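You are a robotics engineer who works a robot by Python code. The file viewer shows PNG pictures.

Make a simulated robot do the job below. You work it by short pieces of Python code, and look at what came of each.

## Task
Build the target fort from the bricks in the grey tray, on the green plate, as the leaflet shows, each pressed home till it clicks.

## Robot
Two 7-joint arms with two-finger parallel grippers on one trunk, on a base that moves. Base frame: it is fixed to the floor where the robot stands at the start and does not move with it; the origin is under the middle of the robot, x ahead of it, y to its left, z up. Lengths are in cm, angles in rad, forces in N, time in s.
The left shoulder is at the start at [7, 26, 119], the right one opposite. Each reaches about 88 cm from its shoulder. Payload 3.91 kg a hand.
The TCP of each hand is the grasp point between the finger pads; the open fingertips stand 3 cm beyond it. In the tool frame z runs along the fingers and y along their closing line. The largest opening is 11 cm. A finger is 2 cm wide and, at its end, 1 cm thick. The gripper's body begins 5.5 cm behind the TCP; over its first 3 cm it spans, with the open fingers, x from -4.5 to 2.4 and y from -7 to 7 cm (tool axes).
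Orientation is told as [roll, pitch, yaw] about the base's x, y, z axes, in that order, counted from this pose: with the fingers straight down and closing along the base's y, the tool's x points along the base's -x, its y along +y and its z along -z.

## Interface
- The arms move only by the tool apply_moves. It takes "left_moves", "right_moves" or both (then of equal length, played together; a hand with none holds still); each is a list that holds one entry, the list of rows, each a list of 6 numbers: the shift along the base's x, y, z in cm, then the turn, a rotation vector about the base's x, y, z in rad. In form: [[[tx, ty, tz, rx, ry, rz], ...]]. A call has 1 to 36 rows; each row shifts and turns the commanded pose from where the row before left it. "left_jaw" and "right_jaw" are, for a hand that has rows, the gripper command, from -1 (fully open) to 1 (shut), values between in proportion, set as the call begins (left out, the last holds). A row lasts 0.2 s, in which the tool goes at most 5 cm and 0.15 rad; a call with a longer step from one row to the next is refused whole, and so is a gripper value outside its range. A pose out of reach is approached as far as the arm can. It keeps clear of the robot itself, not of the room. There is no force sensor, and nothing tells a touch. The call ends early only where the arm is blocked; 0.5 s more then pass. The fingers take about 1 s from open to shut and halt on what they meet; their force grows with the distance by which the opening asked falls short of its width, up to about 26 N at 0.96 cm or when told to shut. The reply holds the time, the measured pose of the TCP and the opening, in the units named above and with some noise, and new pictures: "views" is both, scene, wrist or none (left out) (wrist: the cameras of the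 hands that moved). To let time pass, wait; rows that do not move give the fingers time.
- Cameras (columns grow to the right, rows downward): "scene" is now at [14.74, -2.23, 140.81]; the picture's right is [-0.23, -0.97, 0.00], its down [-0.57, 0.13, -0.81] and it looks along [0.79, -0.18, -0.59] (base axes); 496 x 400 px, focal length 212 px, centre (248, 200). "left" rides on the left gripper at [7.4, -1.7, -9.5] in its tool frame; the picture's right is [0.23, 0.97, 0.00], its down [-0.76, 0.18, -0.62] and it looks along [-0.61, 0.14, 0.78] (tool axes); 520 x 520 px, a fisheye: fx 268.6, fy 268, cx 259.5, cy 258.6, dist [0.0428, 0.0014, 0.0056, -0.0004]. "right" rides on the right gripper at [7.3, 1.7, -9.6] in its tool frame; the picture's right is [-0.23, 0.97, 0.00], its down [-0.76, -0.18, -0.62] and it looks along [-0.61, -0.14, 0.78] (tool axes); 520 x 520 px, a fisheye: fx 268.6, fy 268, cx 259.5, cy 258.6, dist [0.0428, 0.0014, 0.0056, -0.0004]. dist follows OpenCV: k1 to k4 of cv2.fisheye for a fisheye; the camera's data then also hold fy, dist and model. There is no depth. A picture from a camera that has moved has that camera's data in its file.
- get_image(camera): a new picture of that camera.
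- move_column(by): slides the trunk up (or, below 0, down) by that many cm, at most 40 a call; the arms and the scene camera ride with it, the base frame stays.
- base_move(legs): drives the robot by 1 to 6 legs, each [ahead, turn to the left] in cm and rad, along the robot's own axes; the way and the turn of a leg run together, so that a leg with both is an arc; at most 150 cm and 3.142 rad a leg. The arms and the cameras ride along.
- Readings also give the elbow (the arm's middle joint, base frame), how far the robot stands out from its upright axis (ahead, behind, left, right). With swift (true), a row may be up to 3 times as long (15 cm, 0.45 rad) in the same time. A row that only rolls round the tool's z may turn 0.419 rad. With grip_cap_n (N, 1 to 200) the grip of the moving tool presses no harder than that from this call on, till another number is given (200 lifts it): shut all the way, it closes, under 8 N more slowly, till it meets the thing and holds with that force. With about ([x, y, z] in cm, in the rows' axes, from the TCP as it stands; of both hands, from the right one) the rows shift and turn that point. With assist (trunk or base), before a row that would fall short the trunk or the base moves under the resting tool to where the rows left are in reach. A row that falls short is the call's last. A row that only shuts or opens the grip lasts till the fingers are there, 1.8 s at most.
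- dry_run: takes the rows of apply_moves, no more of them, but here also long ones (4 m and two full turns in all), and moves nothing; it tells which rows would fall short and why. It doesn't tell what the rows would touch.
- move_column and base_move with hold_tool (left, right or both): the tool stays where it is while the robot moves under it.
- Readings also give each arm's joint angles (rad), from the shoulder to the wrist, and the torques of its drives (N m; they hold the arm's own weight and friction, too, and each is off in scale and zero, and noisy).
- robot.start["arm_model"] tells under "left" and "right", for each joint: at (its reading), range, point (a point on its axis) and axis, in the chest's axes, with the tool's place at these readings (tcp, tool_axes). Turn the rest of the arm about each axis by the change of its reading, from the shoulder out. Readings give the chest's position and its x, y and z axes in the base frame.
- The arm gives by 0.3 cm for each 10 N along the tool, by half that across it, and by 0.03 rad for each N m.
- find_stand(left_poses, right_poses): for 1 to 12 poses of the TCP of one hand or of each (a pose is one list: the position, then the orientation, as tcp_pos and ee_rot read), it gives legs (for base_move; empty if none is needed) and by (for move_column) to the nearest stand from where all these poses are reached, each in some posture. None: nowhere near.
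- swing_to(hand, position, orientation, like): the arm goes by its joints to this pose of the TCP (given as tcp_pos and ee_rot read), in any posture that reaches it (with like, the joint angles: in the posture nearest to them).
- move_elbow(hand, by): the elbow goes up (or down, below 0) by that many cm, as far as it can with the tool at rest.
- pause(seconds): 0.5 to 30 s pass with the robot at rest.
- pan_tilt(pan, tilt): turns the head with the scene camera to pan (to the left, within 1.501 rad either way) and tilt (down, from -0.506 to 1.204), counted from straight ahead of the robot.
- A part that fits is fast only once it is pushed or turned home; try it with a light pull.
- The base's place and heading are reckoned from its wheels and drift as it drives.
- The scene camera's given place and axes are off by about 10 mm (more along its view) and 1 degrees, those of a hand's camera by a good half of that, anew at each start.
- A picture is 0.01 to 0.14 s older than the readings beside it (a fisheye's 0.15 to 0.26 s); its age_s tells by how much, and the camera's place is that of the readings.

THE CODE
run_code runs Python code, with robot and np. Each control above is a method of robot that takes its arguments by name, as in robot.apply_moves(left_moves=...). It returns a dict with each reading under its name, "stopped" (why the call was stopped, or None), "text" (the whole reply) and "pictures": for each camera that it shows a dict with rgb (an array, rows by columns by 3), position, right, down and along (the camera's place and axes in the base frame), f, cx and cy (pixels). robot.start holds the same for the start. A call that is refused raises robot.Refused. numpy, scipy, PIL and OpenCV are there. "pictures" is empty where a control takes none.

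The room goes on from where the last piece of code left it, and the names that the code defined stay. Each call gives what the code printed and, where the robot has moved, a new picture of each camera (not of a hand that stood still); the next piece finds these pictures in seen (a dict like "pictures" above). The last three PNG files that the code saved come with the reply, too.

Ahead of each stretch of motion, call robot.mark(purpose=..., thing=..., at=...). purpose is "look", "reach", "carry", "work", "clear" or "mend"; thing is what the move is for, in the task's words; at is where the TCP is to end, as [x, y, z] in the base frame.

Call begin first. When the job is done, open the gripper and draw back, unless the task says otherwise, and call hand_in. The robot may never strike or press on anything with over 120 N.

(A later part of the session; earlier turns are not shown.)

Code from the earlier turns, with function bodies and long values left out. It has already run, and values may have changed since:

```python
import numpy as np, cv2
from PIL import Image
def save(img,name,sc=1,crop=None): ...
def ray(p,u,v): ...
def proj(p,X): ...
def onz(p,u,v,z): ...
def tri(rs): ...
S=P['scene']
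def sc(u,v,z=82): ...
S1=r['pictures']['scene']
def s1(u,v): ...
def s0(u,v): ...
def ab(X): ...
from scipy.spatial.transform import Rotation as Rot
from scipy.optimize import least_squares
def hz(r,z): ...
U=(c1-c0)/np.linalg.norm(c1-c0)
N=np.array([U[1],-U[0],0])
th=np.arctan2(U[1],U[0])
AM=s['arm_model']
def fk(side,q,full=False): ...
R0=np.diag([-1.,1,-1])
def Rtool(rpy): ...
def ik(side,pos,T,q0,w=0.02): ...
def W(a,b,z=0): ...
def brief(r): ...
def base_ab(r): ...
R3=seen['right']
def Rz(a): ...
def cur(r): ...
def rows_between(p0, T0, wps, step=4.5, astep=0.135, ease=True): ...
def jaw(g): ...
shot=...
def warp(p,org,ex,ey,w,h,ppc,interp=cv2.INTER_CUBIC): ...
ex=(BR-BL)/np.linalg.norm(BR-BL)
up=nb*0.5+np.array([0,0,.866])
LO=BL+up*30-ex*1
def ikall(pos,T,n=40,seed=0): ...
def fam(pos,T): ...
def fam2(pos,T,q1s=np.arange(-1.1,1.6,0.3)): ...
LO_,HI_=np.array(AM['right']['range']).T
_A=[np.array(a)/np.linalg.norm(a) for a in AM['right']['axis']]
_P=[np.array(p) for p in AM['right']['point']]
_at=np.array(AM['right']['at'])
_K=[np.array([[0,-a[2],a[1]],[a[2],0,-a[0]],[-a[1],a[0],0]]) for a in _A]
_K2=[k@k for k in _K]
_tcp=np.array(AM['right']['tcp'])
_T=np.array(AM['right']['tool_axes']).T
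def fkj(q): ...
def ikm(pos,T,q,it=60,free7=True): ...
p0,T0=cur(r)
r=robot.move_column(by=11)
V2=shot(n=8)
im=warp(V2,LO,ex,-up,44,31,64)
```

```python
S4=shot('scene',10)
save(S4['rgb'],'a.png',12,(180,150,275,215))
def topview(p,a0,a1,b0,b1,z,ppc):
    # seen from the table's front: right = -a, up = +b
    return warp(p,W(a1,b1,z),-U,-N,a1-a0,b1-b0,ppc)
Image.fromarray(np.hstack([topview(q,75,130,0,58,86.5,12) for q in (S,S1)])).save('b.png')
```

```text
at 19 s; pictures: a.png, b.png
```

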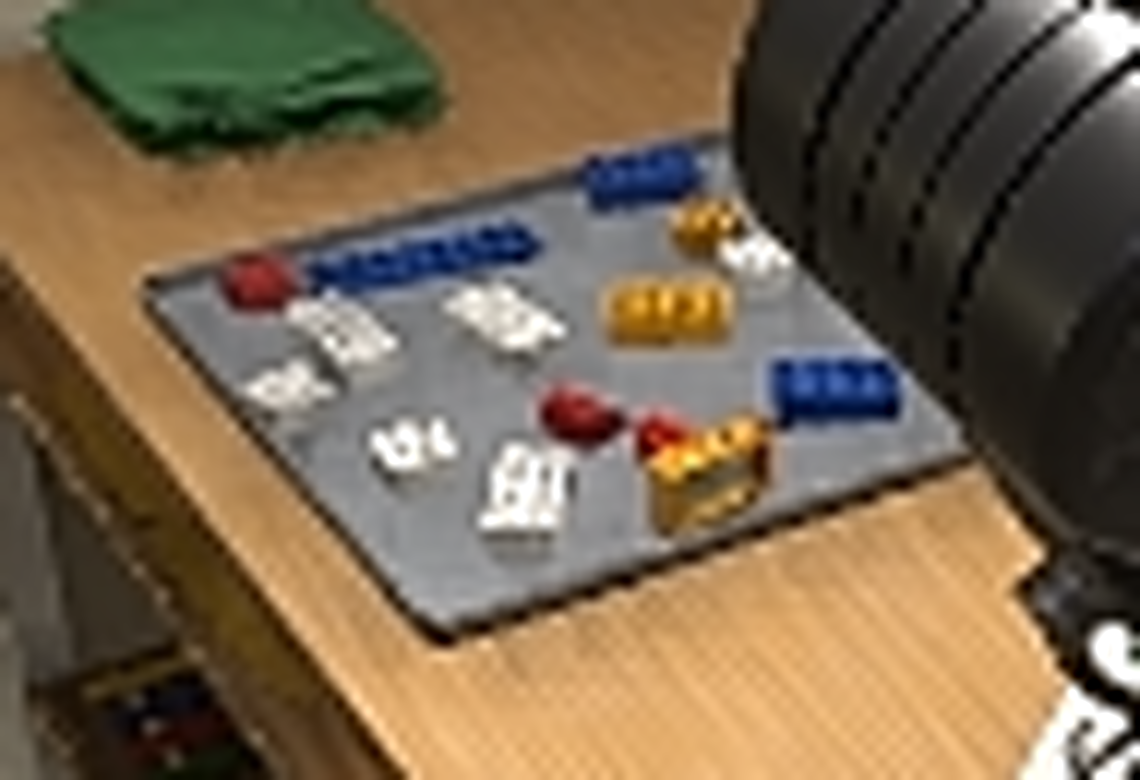

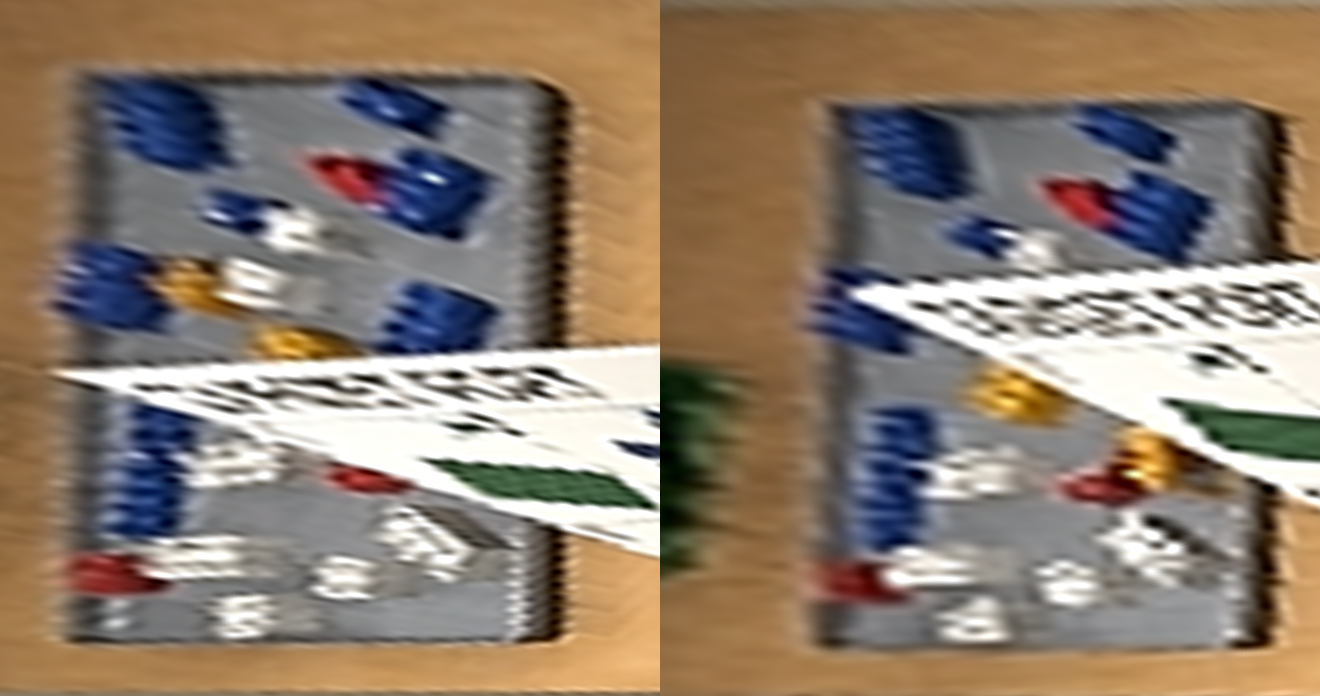

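```python
print([ab(onz(R3,*uv,84.7)) for uv in [(104,35),(150,180),(222,321)]])
print([ab(onz(S4,*uv,84.7)) for uv in [(344,383),(170,158)]])
print([ab(onz(S4,180+uv[0]/12,150+uv[1]/12,85.7)) for uv in [(440,635),(148,288)]])
p0,T0=cur(r)
robot.mark(purpose="reach",thing="blue 2x4 brick",at=[float(x) for x in W(91,31,88.5)])
r=robot.base_move(legs=[[81,0.02]])
brief(r);print(base_ab(r))
S5=shot('scene',4);save(S5['rgb'],'a.png',2.5)
```

```text
[array([ 1.78, -1.56, 84.7 ]), array([23.78,  0.28, 84.7 ]), array([57.86,  0.19, 84.7 ])]
[array([ 1.15, -1.03, 84.7 ]), array([154.97,  -0.6 ,  84.7 ])]
[array([84.2 ,  4.06, 85.7 ]), array([120.79,   4.3 ,  85.7 ])]
t 23.7 stopped None | tcp [128.54, 83.45, 114.66] [-0.001, -0.644, -0.86] gap 5.02 | q [2.36, 0.461, -2.559, 2.349, -1.367, 0.099, -1.709] | base [70.83, 93.24, 0.629] elbow [122.14, 79.43, 152.94]
[ 67.59 -34.65   0.  ]
at 24 s; pictures: scene, right, left, a.png
```

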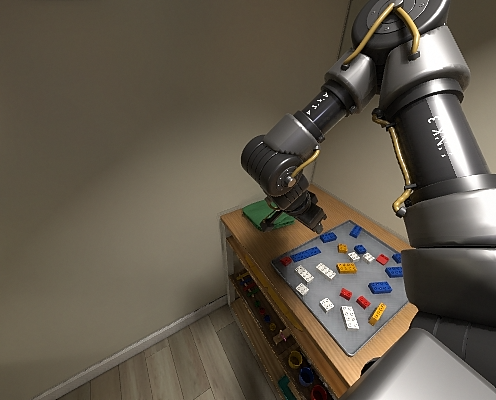

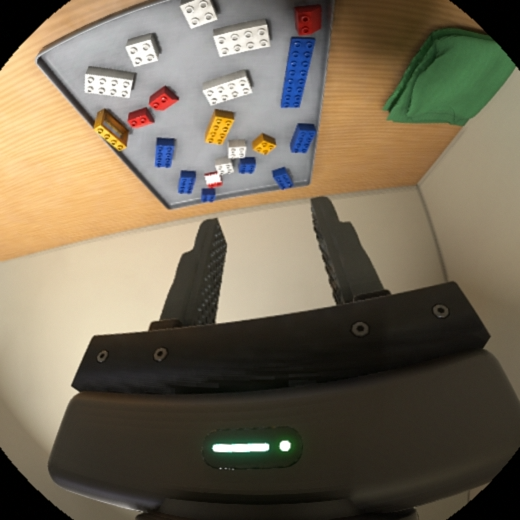

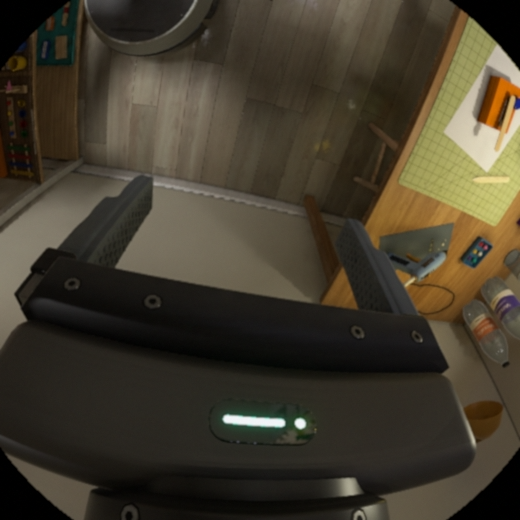

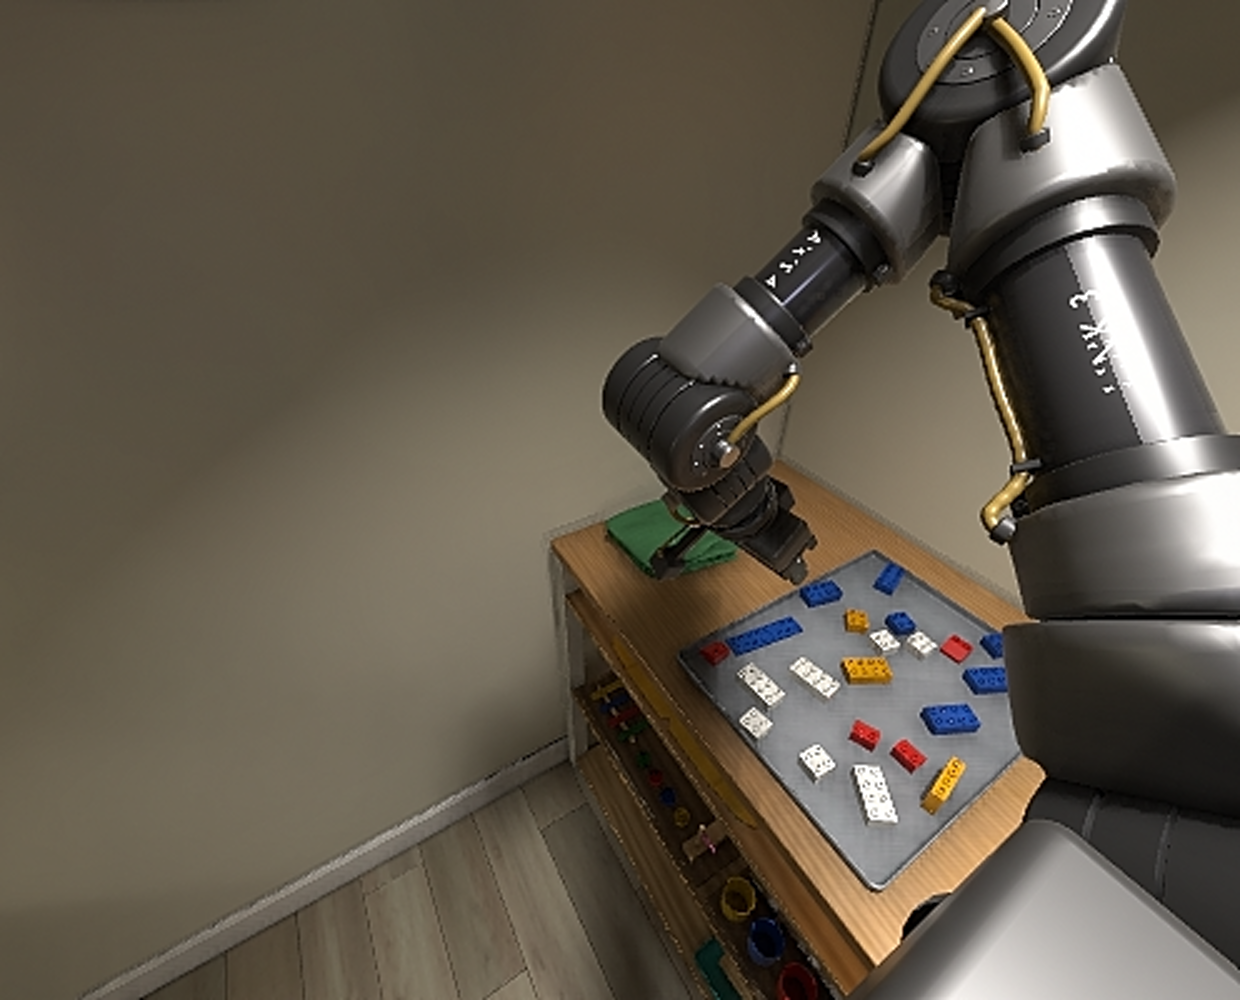

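```python
V3=shot(n=8);S5=shot('scene',10)
save(V3['rgb'],'a.png',4.5,(30,0,340,220))
Image.fromarray(np.hstack([topview(q,78,126,0,56,86.9,16) for q in (S5,V3)])).save('b.png')
```

```text
at 24 s; pictures: a.png, b.png
```

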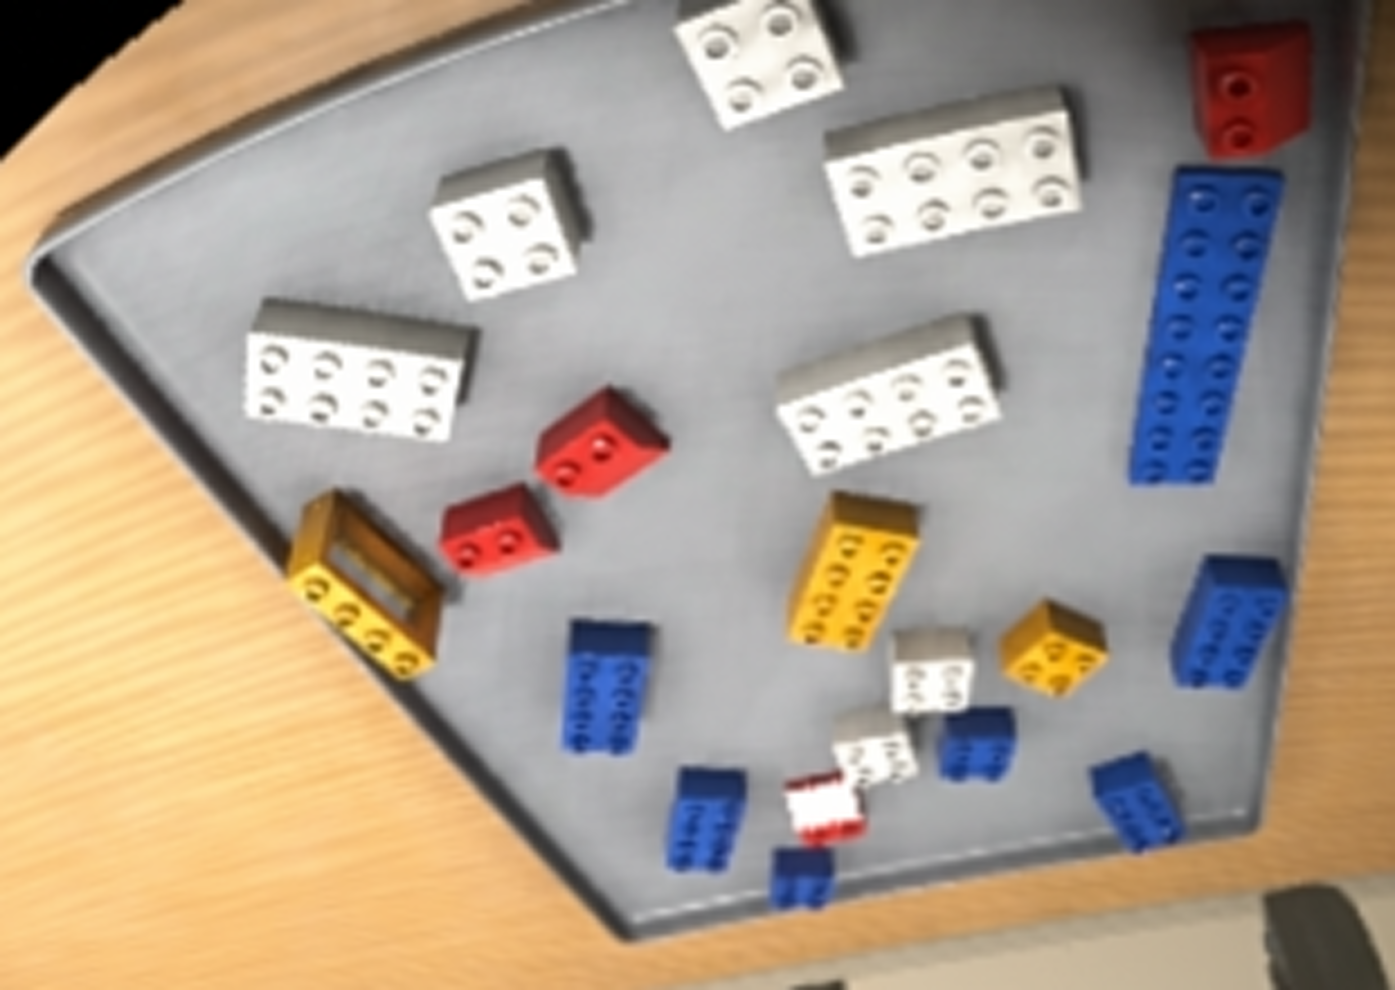

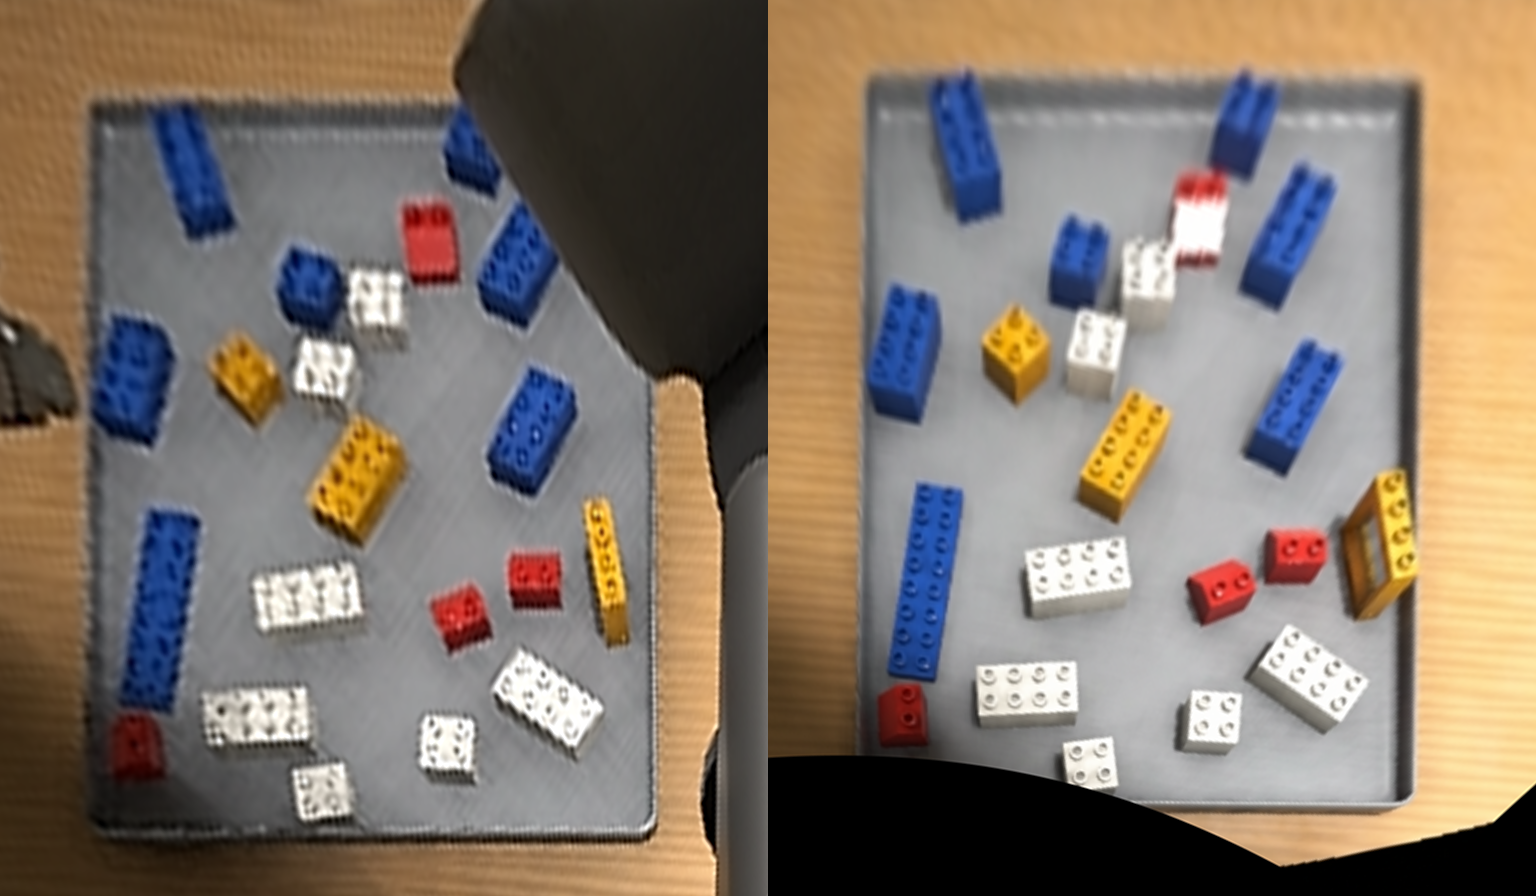

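```python
import shutil,os,importlib.util,scipy
print(os.cpu_count(),scipy.__version__,cv2.__version__,np.__version__,[m for m in ('numba','matplotlib','skimage') if importlib.util.find_spec(m)])
def chest(r): return np.array(r['chest position'],float),np.array(r['chest axes'],float).T
cp,cR=chest(r)
def Tyaw(psi): return Rz(th+psi)@R0
ph=W(92.8,29.5,101);Th=Tyaw(np.radians(60))
qh,e,m,pts=ikm(cR.T@(ph-cp),cR.T@Th,[0,2.0,-1.2,1.6,0,.4,0]);print(qh,e,m,ab(cp+cR@pts[3]))
q0=np.array(r['right_joint angles'])
for t in np.linspace(0,1,9):
    p,Rr,J,pts=fkj(q0+(qh-q0)*t);print(ab(cp+cR@p),ab(cp+cR@pts[3]),Rr[:,2])
```

```text
2 1.16.1 4.12.0 2.3.5 []
[ 0.1   2.   -0.84  1.96 -0.75  0.15  0.77] 5.616104625839685e-16 0.5527141832355909 [ 75.77  26.72 143.95]
[108.68   7.1  114.77] [101.22   6.61 152.8 ] [ 0.05 -0.6  -0.8 ]
[106.12   1.46 105.1 ] [103.48  12.55 143.36] [-0.11 -0.29 -0.95]
[102.97  -2.67  98.96] [101.73  17.9  134.42] [-0.24  0.01 -0.97]
[100.49  -3.87  95.15] [ 96.6   22.46 127.71] [-0.27  0.27 -0.92]
[98.54 -1.41 92.58] [ 89.46  26.01 124.48] [-0.22  0.43 -0.88]
[96.39  4.57 91.17] [ 82.13  28.36 125.26] [-0.13  0.46 -0.88]
[93.88 13.   91.77] [ 76.49  29.33 129.69] [-0.04  0.38 -0.92]
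[92.06 22.04 95.18] [ 74.1   28.8  136.53] [-0.    0.21 -0.98]
[ 92.8  29.5 101. ] [ 75.77  26.72 143.95] [ 0.  0. -1.]
at 24 s; pictures: none, as the robot has not moved
```

```python
def rpy(T): return [float(x) for x in Rot.from_matrix(T@R0.T).as_euler('xyz')]
ph=W(92.8,29.5,102)
qh,e,m,pts=ikm(cR.T@(ph-cp),cR.T@Th,[0,2.0,-1.2,1.6,0,.4,0])
robot.mark(purpose="reach",thing="blue 2x4 brick",at=[float(x) for x in W(92.8,29.5,88.7)])
try:
    r=robot.swing_to(hand='right',position=[float(x) for x in ph],orientation=rpy(Th),like=[float(x) for x in qh])
    brief(r);print(r['text'])
    V4=shot(n=8);save(V4['rgb'],'a.png',3,(0,0,520,360))
except robot.Refused as ex_: print(ex_)
```

```text
t 28.4 stopped None | tcp [128.91, 56.11, 101.95] [0.0, 0.002, 1.674] gap 5.02 | q [0.126, 2.009, -0.829, 1.962, -0.791, 0.169, 0.771] | base [70.82, 93.24, 0.629] elbow [112.73, 48.04, 144.14]
t: 28.4
left_tcp_pos: [68.79, 157.2, 126.15]
left_ee_rot: [0.0, 0.0, 0.63]
left_finger_gap: 10.99
left_joint angles: [-0.037, 2.304, 0.044, 1.965, -1.234, 0.663, 2.112]
left_joint torques: [7.62, 14.52, 5.63, -3.81, 0.12, 0.02, 0.31]
left_elbow: [47.84, 143.65, 155.23]
right_tcp_pos: [128.91, 56.11, 101.95]
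right_ee_rot: [0.0, 0.002, 1.674]
right_finger_gap: 5.02
right_joint angles: [0.126, 2.009, -0.829, 1.962, -0.791, 0.169, 0.771]
right_joint torques: [5.2, 21.69, 5.59, -1.58, -0.25, -0.26, 0.05]
right_elbow: [112.73, 48.04, 144.14]
trunk travel left (down, up): [-81.0, 13.0]
robot x, y, heading: [70.82, 93.24, 0.629]
stands out: [41.2, 28.4, 62.1, 72.2]
chest position: [70.95, 93.16, 130.08]
chest axes: [[0.8082, 0.5889, -0.0001], [-0.5889, 0.8082, 0.0001], [0.0001, 0.0, 1.0]]
head pan, tilt: [-0.552, 0.625]
at 28 s; pictures: scene, right, a.png
```

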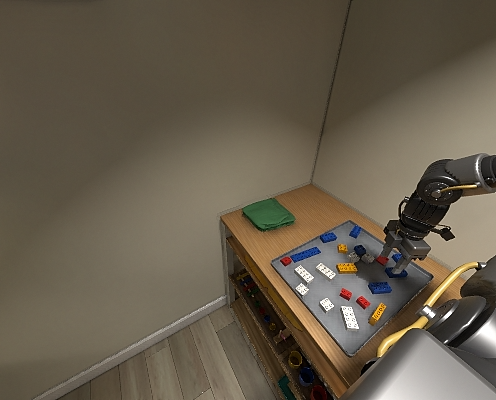

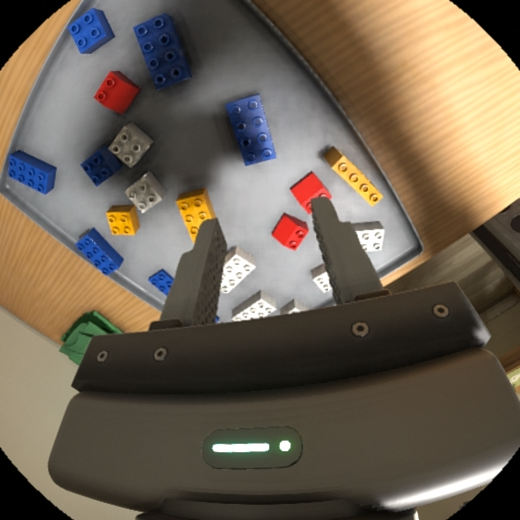

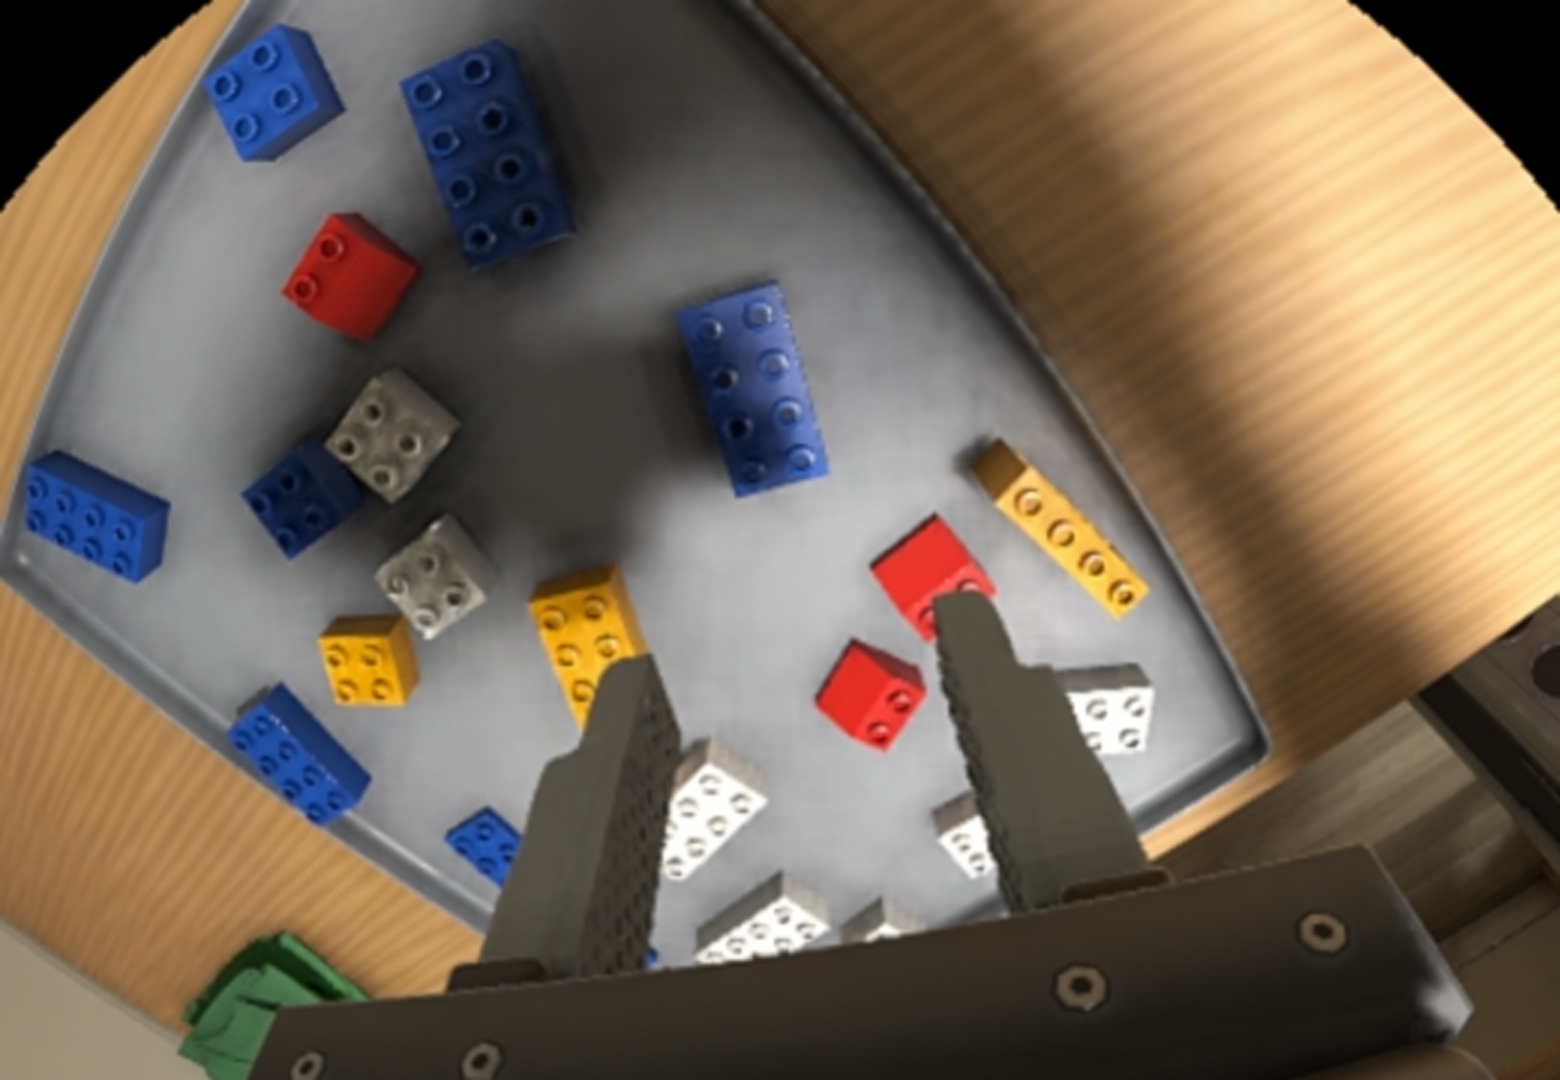

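```python
np.set_printoptions(precision=4,suppress=True,linewidth=170)
for q in V4['all'][:5]: print(q['position'],q['right'],q['along'],q['age_s'])
g=robot.get_image(camera='right');print(g.keys());print(g['text'])
save(V4['rgb'],'a.png',10,(60,0,200,130))
save(V4['rgb'],'b.png',8,(215,85,395,255))
save(V3['rgb'],'c.png',8,(170,0,330,125))
```

```text
[127.89  48.76 111.47] [-0.9918  0.1272 -0.0004] [ 0.0794  0.6158 -0.7839] 0.194
[127.89  48.76 111.47] [-0.9918  0.1272 -0.0004] [ 0.0794  0.6158 -0.7839] 0.194
[127.89  48.76 111.47] [-0.9918  0.1272 -0.0004] [ 0.0794  0.6158 -0.7839] 0.194
[127.89  48.76 111.47] [-0.9918  0.1272 -0.0004] [ 0.0794  0.6158 -0.7839] 0.194
[127.89  48.76 111.47] [-0.9918  0.1272 -0.0004] [ 0.0794  0.6158 -0.7839] 0.194
dict_keys(['stopped', 'text', 'taken', 'pictures'])
taken
at 28 s; pictures: a.png, b.png, c.png
```

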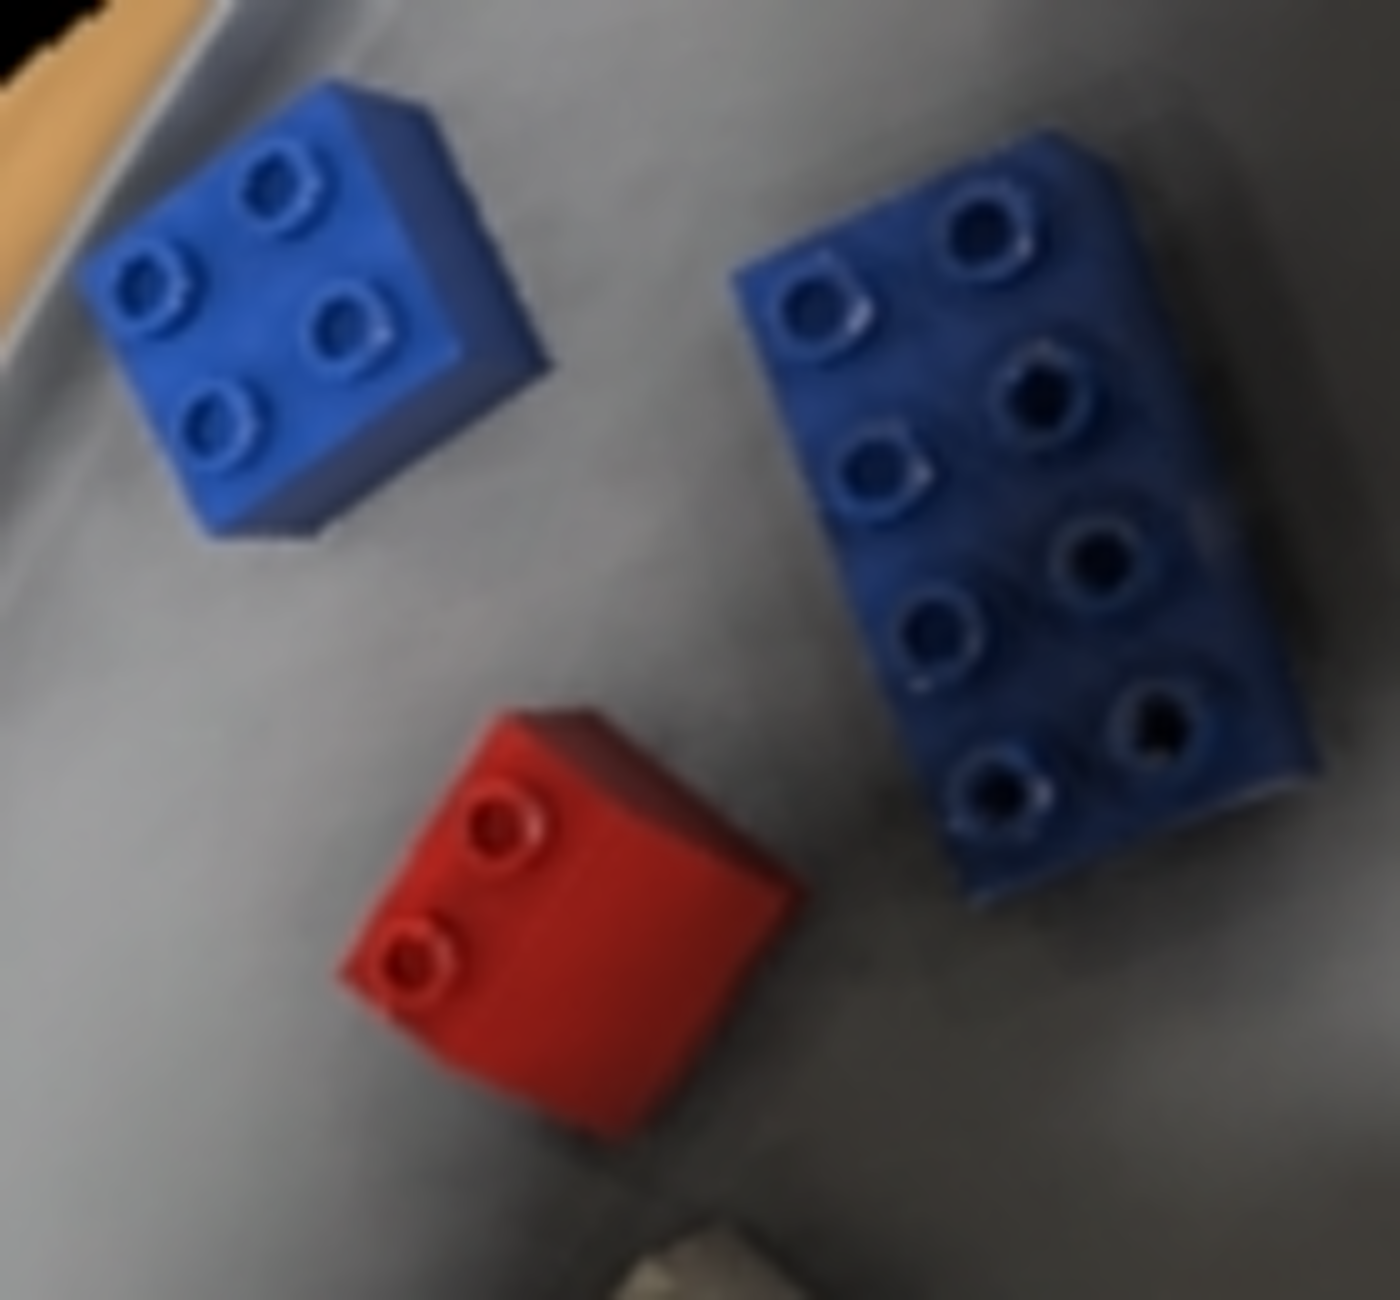

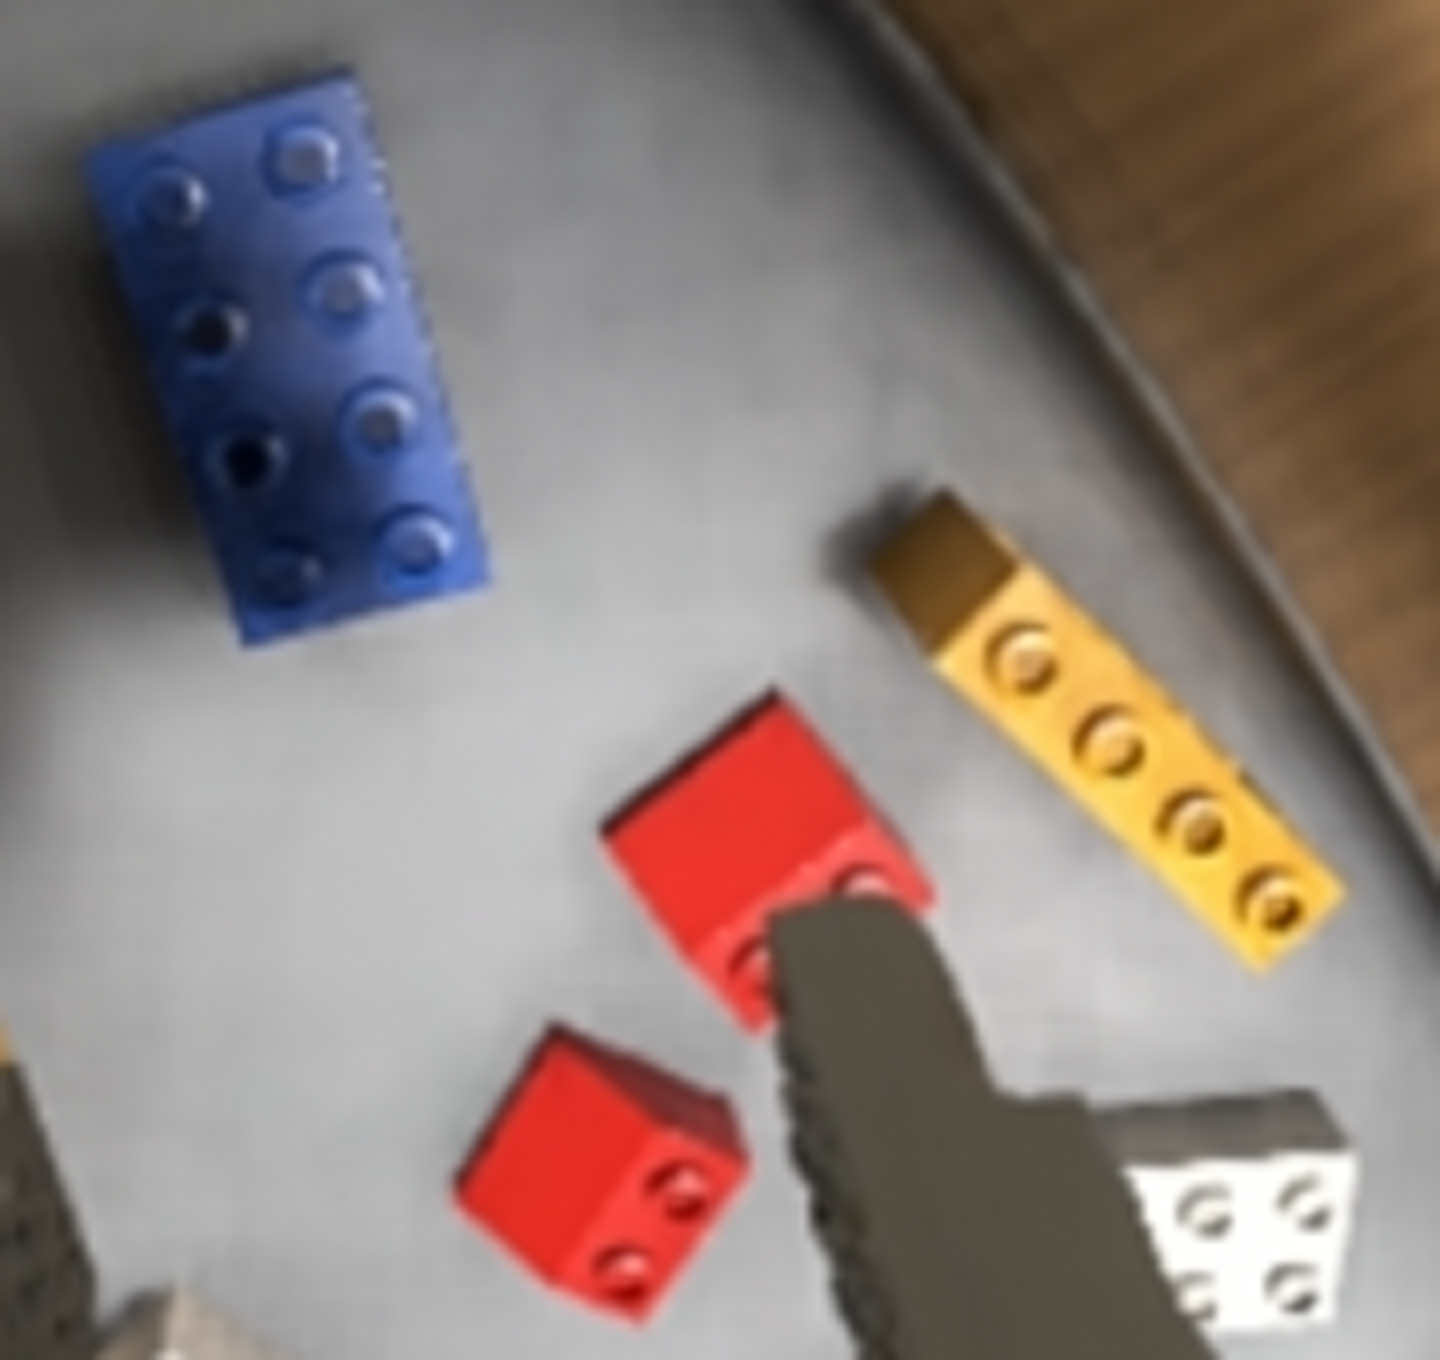

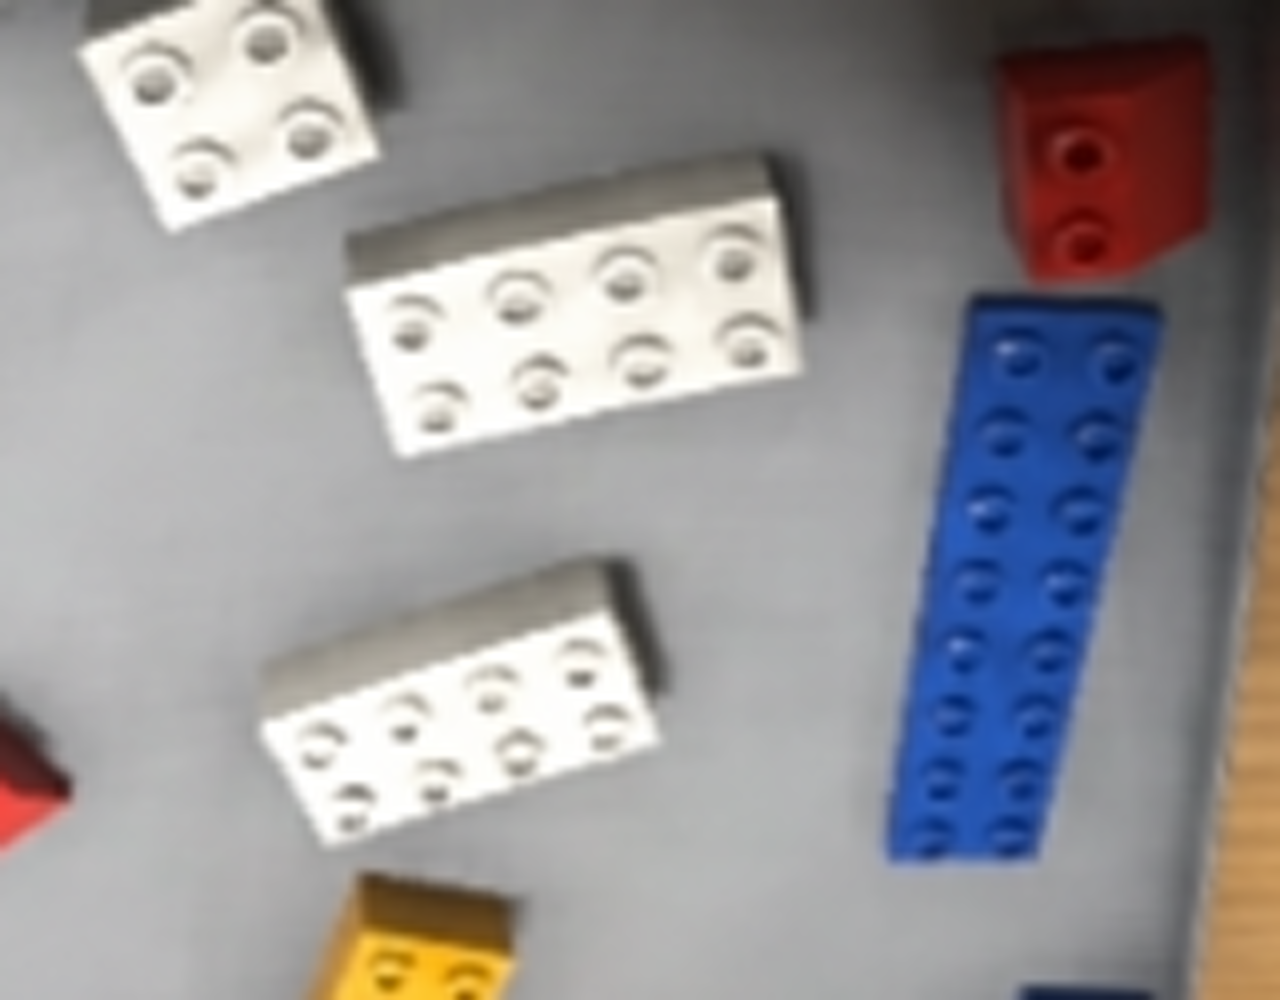

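```python
src=r'''
import numpy as np,cv2
from scipy.spatial.transform import Rotation as Rot
from scipy.optimize import least_squares
from scipy.ndimage import map_coordinates,spline_filter
PIT=1.6
DIM=dict(H=1.92,gap=0.02,PH=0.64,lip=0.35,SH=0.36,SR=0.48,BH=0.32)
KD=np.array([0.0428,0.0014,0.0056,-0.0004]);FX,FY,CX,CY=268.6,268.0,259.5,258.6
def Rz(a): return np.array([[np.cos(a),-np.sin(a),0],[np.sin(a),np.cos(a),0],[0,0,1.]])
def prism(prof,hy):
    n=len(prof);V=np.array([[x,-hy,z] for x,z in prof]+[[x,hy,z] for x,z in prof],float)
    F=[list(range(n)),list(range(n,2*n))]+[[k,(k+1)%n,n+(k+1)%n,n+k] for k in range(n)]
    c=V.mean(0);Nn=[];D=[]
    for f in F:
        nn=np.cross(V[f[1]]-V[f[0]],V[f[2]]-V[f[0]]);nn/=np.linalg.norm(nn)
        if nn@(V[f[0]]-c)<0: nn=-nn
        Nn.append(nn);D.append(nn@V[f[0]])
    E={}
    for i,f in enumerate(F):
        for k in range(len(f)): E.setdefault(tuple(sorted((f[k],f[(k+1)%len(f)]))),[]).append(i)
    return dict(V=V,N=np.array(Nn),D=np.array(D),E=[(a,b,f[0],f[1]) for (a,b),f in E.items()])
def boxm(x0,x1,y0,y1,z0,z1):
    m=prism([(x0,z0),(x1,z0),(x1,z1),(x0,z1)],(y1-y0)/2);o=np.array([0,(y0+y1)/2,0])
    m['V']=m['V']+o;m['D']=m['D']+m['N']@o;return m
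KINDS={'2x4':(4,2),'2x2':(2,2),'slope':(2,2),'win':(4,1),'2x8':(8,2),'base':(10,8)}
def height(k,d=DIM): return {'win':2*d['H'],'2x8':d['PH'],'base':d['BH']}.get(k,d['H'])
def verts(k,d=DIM):
    nx,ny=KINDS[k];hx=nx*PIT/2-d['gap'];hy=ny*PIT/2-d['gap'];h=height(k,d)
    prof=[(-hx,0),(hx,0),(hx,d['lip']),(0,h),(-hx,h)] if k=='slope' else [(-hx,0),(hx,0),(hx,h),(-hx,h)]
    return prof,hy
def vonly(k,d):
    prof,hy=verts(k,d);return np.array([[x,-hy,z] for x,z in prof]+[[x,hy,z] for x,z in prof],float)
def mesh(k,d=DIM): return prism(*verts(k,d))
def studs(k,d=DIM):
    nx,ny=KINDS[k];S=np.array([[(i-(nx-1)/2)*PIT,(j-(ny-1)/2)*PIT,height(k,d)] for i in range(nx) for j in range(ny)])
    return S[S[:,0]<0] if k=='slope' else S
def pj(cam,X):
    C,Rc=cam;Y=(X-C)@Rc;r=np.maximum(np.hypot(Y[:,0],Y[:,1]),1e-9);t=np.arctan2(r,Y[:,2]);t2=t*t
    td=t*(1+t2*(KD[0]+t2*(KD[1]+t2*(KD[2]+t2*KD[3]))))
    return np.stack([CX+FX*td*Y[:,0]/r,CY+FY*td*Y[:,1]/r],1)
def hit(m,R,t,C,X,grow=0.,tmax=1.):
    o=(C-t)@R;d=(X-C)@R;den=d@m['N'].T;num=m['D']+grow-m['N']@o
    with np.errstate(divide='ignore',invalid='ignore'): tt=num/den
    te=np.where(den<0,tt,-1e9).max(1);tx=np.where(den>0,tt,1e9).min(1)
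    return (te<tx)&(te<tmax)&(tx>0)
def hitstuds(k,R,t,C,X,grow=0.05):
    S=studs(k);o=(C-t)@R;Y=(X-t)@R;d=Y-o;out=np.zeros(len(X),bool)
    for hh in (0.1,0.55,1.0):
        tt=(S[0,2]+hh*DIM['SH']-o[2])/d[:,2];P=o[:2]+tt[:,None]*d[:,:2]
        out|=(tt<1)&(tt>0)&(np.linalg.norm(P[:,None]-S[None,:,:2],axis=2).min(1)<DIM['SR']+grow)
    return out
def gripper(g):
    h=g/2;ms=[boxm(-4.5,2.4,-7.2,7.2,-8.5,-5.5),boxm(-6,3.6,-9,9,-14,-7.5)]
    ms+=[boxm(-1,1,h,h+1.0,0,3),boxm(-1,1,-h-1.0,-h,0,3),boxm(-1.15,1.15,h,h+1.7,-5.5,0.6),boxm(-1.15,1.15,-h-1.7,-h,-5.5,0.6)]
    return ms
def prep(rgb,gam=1.0):
    f=(rgb.astype(float)/255)**gam
    return [spline_filter(f[...,c],3) for c in range(3)]
def samples(objs,idx,cam,tool,g,sp=0.11,use_studs=True,gg=0.12):
    # objs: list of dict(k,R,t); returns samples on the visible edges of objs[idx]
    C=cam[0];out=[];ms=[mesh(o['k']) for o in objs]
    for i in idx:
        o=objs[i];m=ms[i];c=(C-o['t'])@o['R'];fr=m['N']@c-m['D'];dist=np.linalg.norm(c)
        for a,b,f0,f1 in m['E']:
            if fr[f0]<=0 and fr[f1]<=0: continue
            if o['k']=='slope' and abs(m['V'][a,0])<1e-6 and abs(m['V'][b,0])<1e-6: continue
            Ln=np.linalg.norm(m['V'][a]-m['V'][b])
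            if Ln<0.7: continue
            mg=0.011*dist;n=max(2,int((Ln-2*mg)/(sp*dist/18)));s=np.linspace(mg/Ln,1-mg/Ln,n)
            sil=(fr[f0]>0)!=(fr[f1]>0)
            out.append(np.c_[np.full(n,i),np.full(n,a),np.full(n,b),s,np.full(n,sil)])
    A=np.vstack(out);X,Dv=spts(objs,A)
    uv=pj(cam,X);ok=(np.hypot(uv[:,0]-CX,uv[:,1]-CY)<300)&(uv.min(1)>5)&(uv.max(1)<514)
    L=np.linalg.norm(X-C,axis=1);tm=1-0.12/L
    for j,o in enumerate(objs):
        own=A[:,0]==j
        ok&=own|~hit(ms[j],o['R'],o['t'],C,X,0.,tm)
        ok&=own|~hit(ms[j],o['R'],o['t'],C,X,0.07,1-0.6/L)
        if use_studs: ok&=~hitstuds(o['k'],o['R'],o['t'],C,X)
    if tool is not None:
        for m in gripper(g): ok&=~hit(m,tool[1],tool[0],C,X,gg)
    return A[ok]
def spts(objs,A,d=DIM):
    X=np.zeros((len(A),3));Dv=np.zeros((len(A),3))
    for i in np.unique(A[:,0]).astype(int):
        w=A[:,0]==i;o=objs[i];V=vonly(o['k'],d)@o['R'].T+o['t'];a=V[A[w,1].astype(int)];b=V[A[w,2].astype(int)]
        X[w]=a+(b-a)*A[w,3:4];Dv[w]=(b-a)/np.linalg.norm(b-a,axis=1)[:,None]
    return X,Dv
def search(sp,cam,X,Dv,rng=3.,thr=0.035):
    uv=pj(cam,X);tg=pj(cam,X+0.02*Dv)-uv;ln=np.linalg.norm(tg,axis=1);tg/=ln[:,None];n=np.c_[-tg[:,1],tg[:,0]]
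    s=np.arange(-rng-.5,rng+.51,0.25);G=0
    prof=[]
    for c in range(3):
        v=0
        for o in (-0.8,0,0.8):
            P=uv[:,None]+s[None,:,None]*n[:,None]+o*tg[:,None]
            v=v+map_coordinates(sp[c],[P[...,1],P[...,0]],order=3,prefilter=False,mode='nearest')/3
        prof.append(v)
    prof=np.array(prof);G=np.sqrt(((prof[:,:,4:]-prof[:,:,:-4])**2).sum(0));ss=s[2:-2]
    pk=np.zeros_like(G,bool);pk[:,1:-1]=(G[:,1:-1]>=G[:,:-2])&(G[:,1:-1]>G[:,2:])
    sc=np.where(pk,np.sqrt(G)*np.exp(-0.5*(ss/(0.7*rng))**2),-1);k=sc.argmax(1);ii=np.arange(len(k));ok=sc[ii,k]>0
    k=np.clip(k,1,G.shape[1]-2);a,b,c=G[ii,k-1],G[ii,k],G[ii,k+1]
    off=ss[k]+0.25*np.clip(0.5*(a-c)/np.minimum(a-2*b+c,-1e-9),-1,1)
    w=np.where(ok&(b>thr)&(ln>0.06),np.clip(b/0.10,0,1),0)
    return uv+off[:,None]*n,n,w
'''
open('vis.py','w').write(src);exec(src)
print(np.abs(V4['all'][0]['rgb'].astype(int)-V4['all'][1]['rgb']).mean())
def camnom(p):
    Rc=np.c_[p['right'],p['down'],p['along']];u,_,vt=np.linalg.svd(Rc);return np.array(p['position'],float),u@vt
C,Rc=camnom(V4);p0,T0=cur(r)
print(T0.T@(C-p0),T0.T@Rc)
```

```text
0.9304499506903353
[ 7.2248  1.7718 -9.5056] [[-0.2288 -0.7619 -0.6059]
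 [ 0.9735 -0.1791 -0.1424]
 [-0.     -0.6224  0.7827]]
at 28 s; pictures: none, as the robot has not moved
```

```python
MT=np.array([7.28,1.72,-9.58]);MR=T0.T@Rc
def tool_of(p):
    C,Rc=camnom(p);T=Rc@MR.T;return C-T@MT,T
CAL=np.zeros(6)
def cam_of(p,cal=None,dv=None):
    cal=CAL if cal is None else cal
    C,Rc=camnom(p)
    if dv is not None:
        tp,_=tool_of(p);Rd=Rot.from_rotvec(dv[3:]).as_matrix();C=tp+Rd@(C-tp)+dv[:3];Rc=Rd@Rc
    return C+Rc@cal[:3],Rc@Rot.from_rotvec(cal[3:]).as_matrix()
# name: kind, top view (V3) centre u,v, angle in picture (deg, ccw from picture right) of local +x
init={'B1':('2x4',1297,400,62),'B2':('2x4',1293,226,62),'B3':('2x4',965,132,105),'B4':('2x4',905,343,75),
'b1':('2x2',1080,252,80),'b2':('2x2',1248,115,70),'P':('2x8',928,575,82),'O':('2x4',1127,449,58),'o':('2x2',1016,344,45),
'W1':('2x4',1077,566,7),'W2':('2x4',1027,686,1),'W3':('2x4',1313,672,-39),'w1':('2x2',1215,716,-3),'w2':('2x2',1089,765,5),'w3':('2x2',1097,340,-6),'w4':('2x2',1149,272,2),
'r1':('slope',897,708,180),'r2':('slope',1226,575,108),'r3':('slope',1303,538,90),'r4':('slope',1200,212,-90),'win':('win',1372,545,100)}
ZF=85.0
TR={}
for n,(k,u,v,an) in init.items():
    X=W(126-(u-768)/16,56-v/16,ZF);TR[n]=dict(k=k,t=X,R=Rz(th+np.pi+np.radians(an)),name=n)
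def overlay(p,objs,cam,tool=None,g=5,sc=3,crop=(0,0,520,360),pts=None,name='a.png',gain=1.0):
    x0,y0,x1,y1=crop;im=cv2.resize(np.ascontiguousarray(p['rgb'][y0:y1,x0:x1]),None,fx=sc,fy=sc,interpolation=cv2.INTER_CUBIC)
    if gain!=1: im=((im/255.)**(1/gain)*255).astype(np.uint8)
    A=samples(objs,range(len(objs)),cam,tool,g);X,_=spts(objs,A)
    for u,v in (pj(cam,X)-[x0,y0]+.5)*sc-.5: cv2.circle(im,(int(u*16),int(v*16)),16,(255,0,255),-1,cv2.LINE_AA,4)
    if pts is not None:
        for u,v in (pts-[x0,y0]+.5)*sc-.5: cv2.circle(im,(int(u*16),int(v*16)),16,(0,255,255),-1,cv2.LINE_AA,4)
    Image.fromarray(im).save(name)
def grip_pts(tool,g,cam):
    P=[]
    for m in gripper(g):
        for a,b,_,_ in m['E']: P+=list(np.linspace(m['V'][a],m['V'][b],25))
    return pj(cam,np.array(P)@tool[1].T+tool[0])
objs=list(TR.values())
overlay(V3,objs,cam_of(V3),tool_of(V3),5,4,(30,0,340,220),name='a.png')
overlay(V4,objs,cam_of(V4),tool_of(V4),5,3,name='b.png',pts=grip_pts(tool_of(V4),5.02,cam_of(V4)))
```

```text
at 28 s; pictures: a.png, b.png
```

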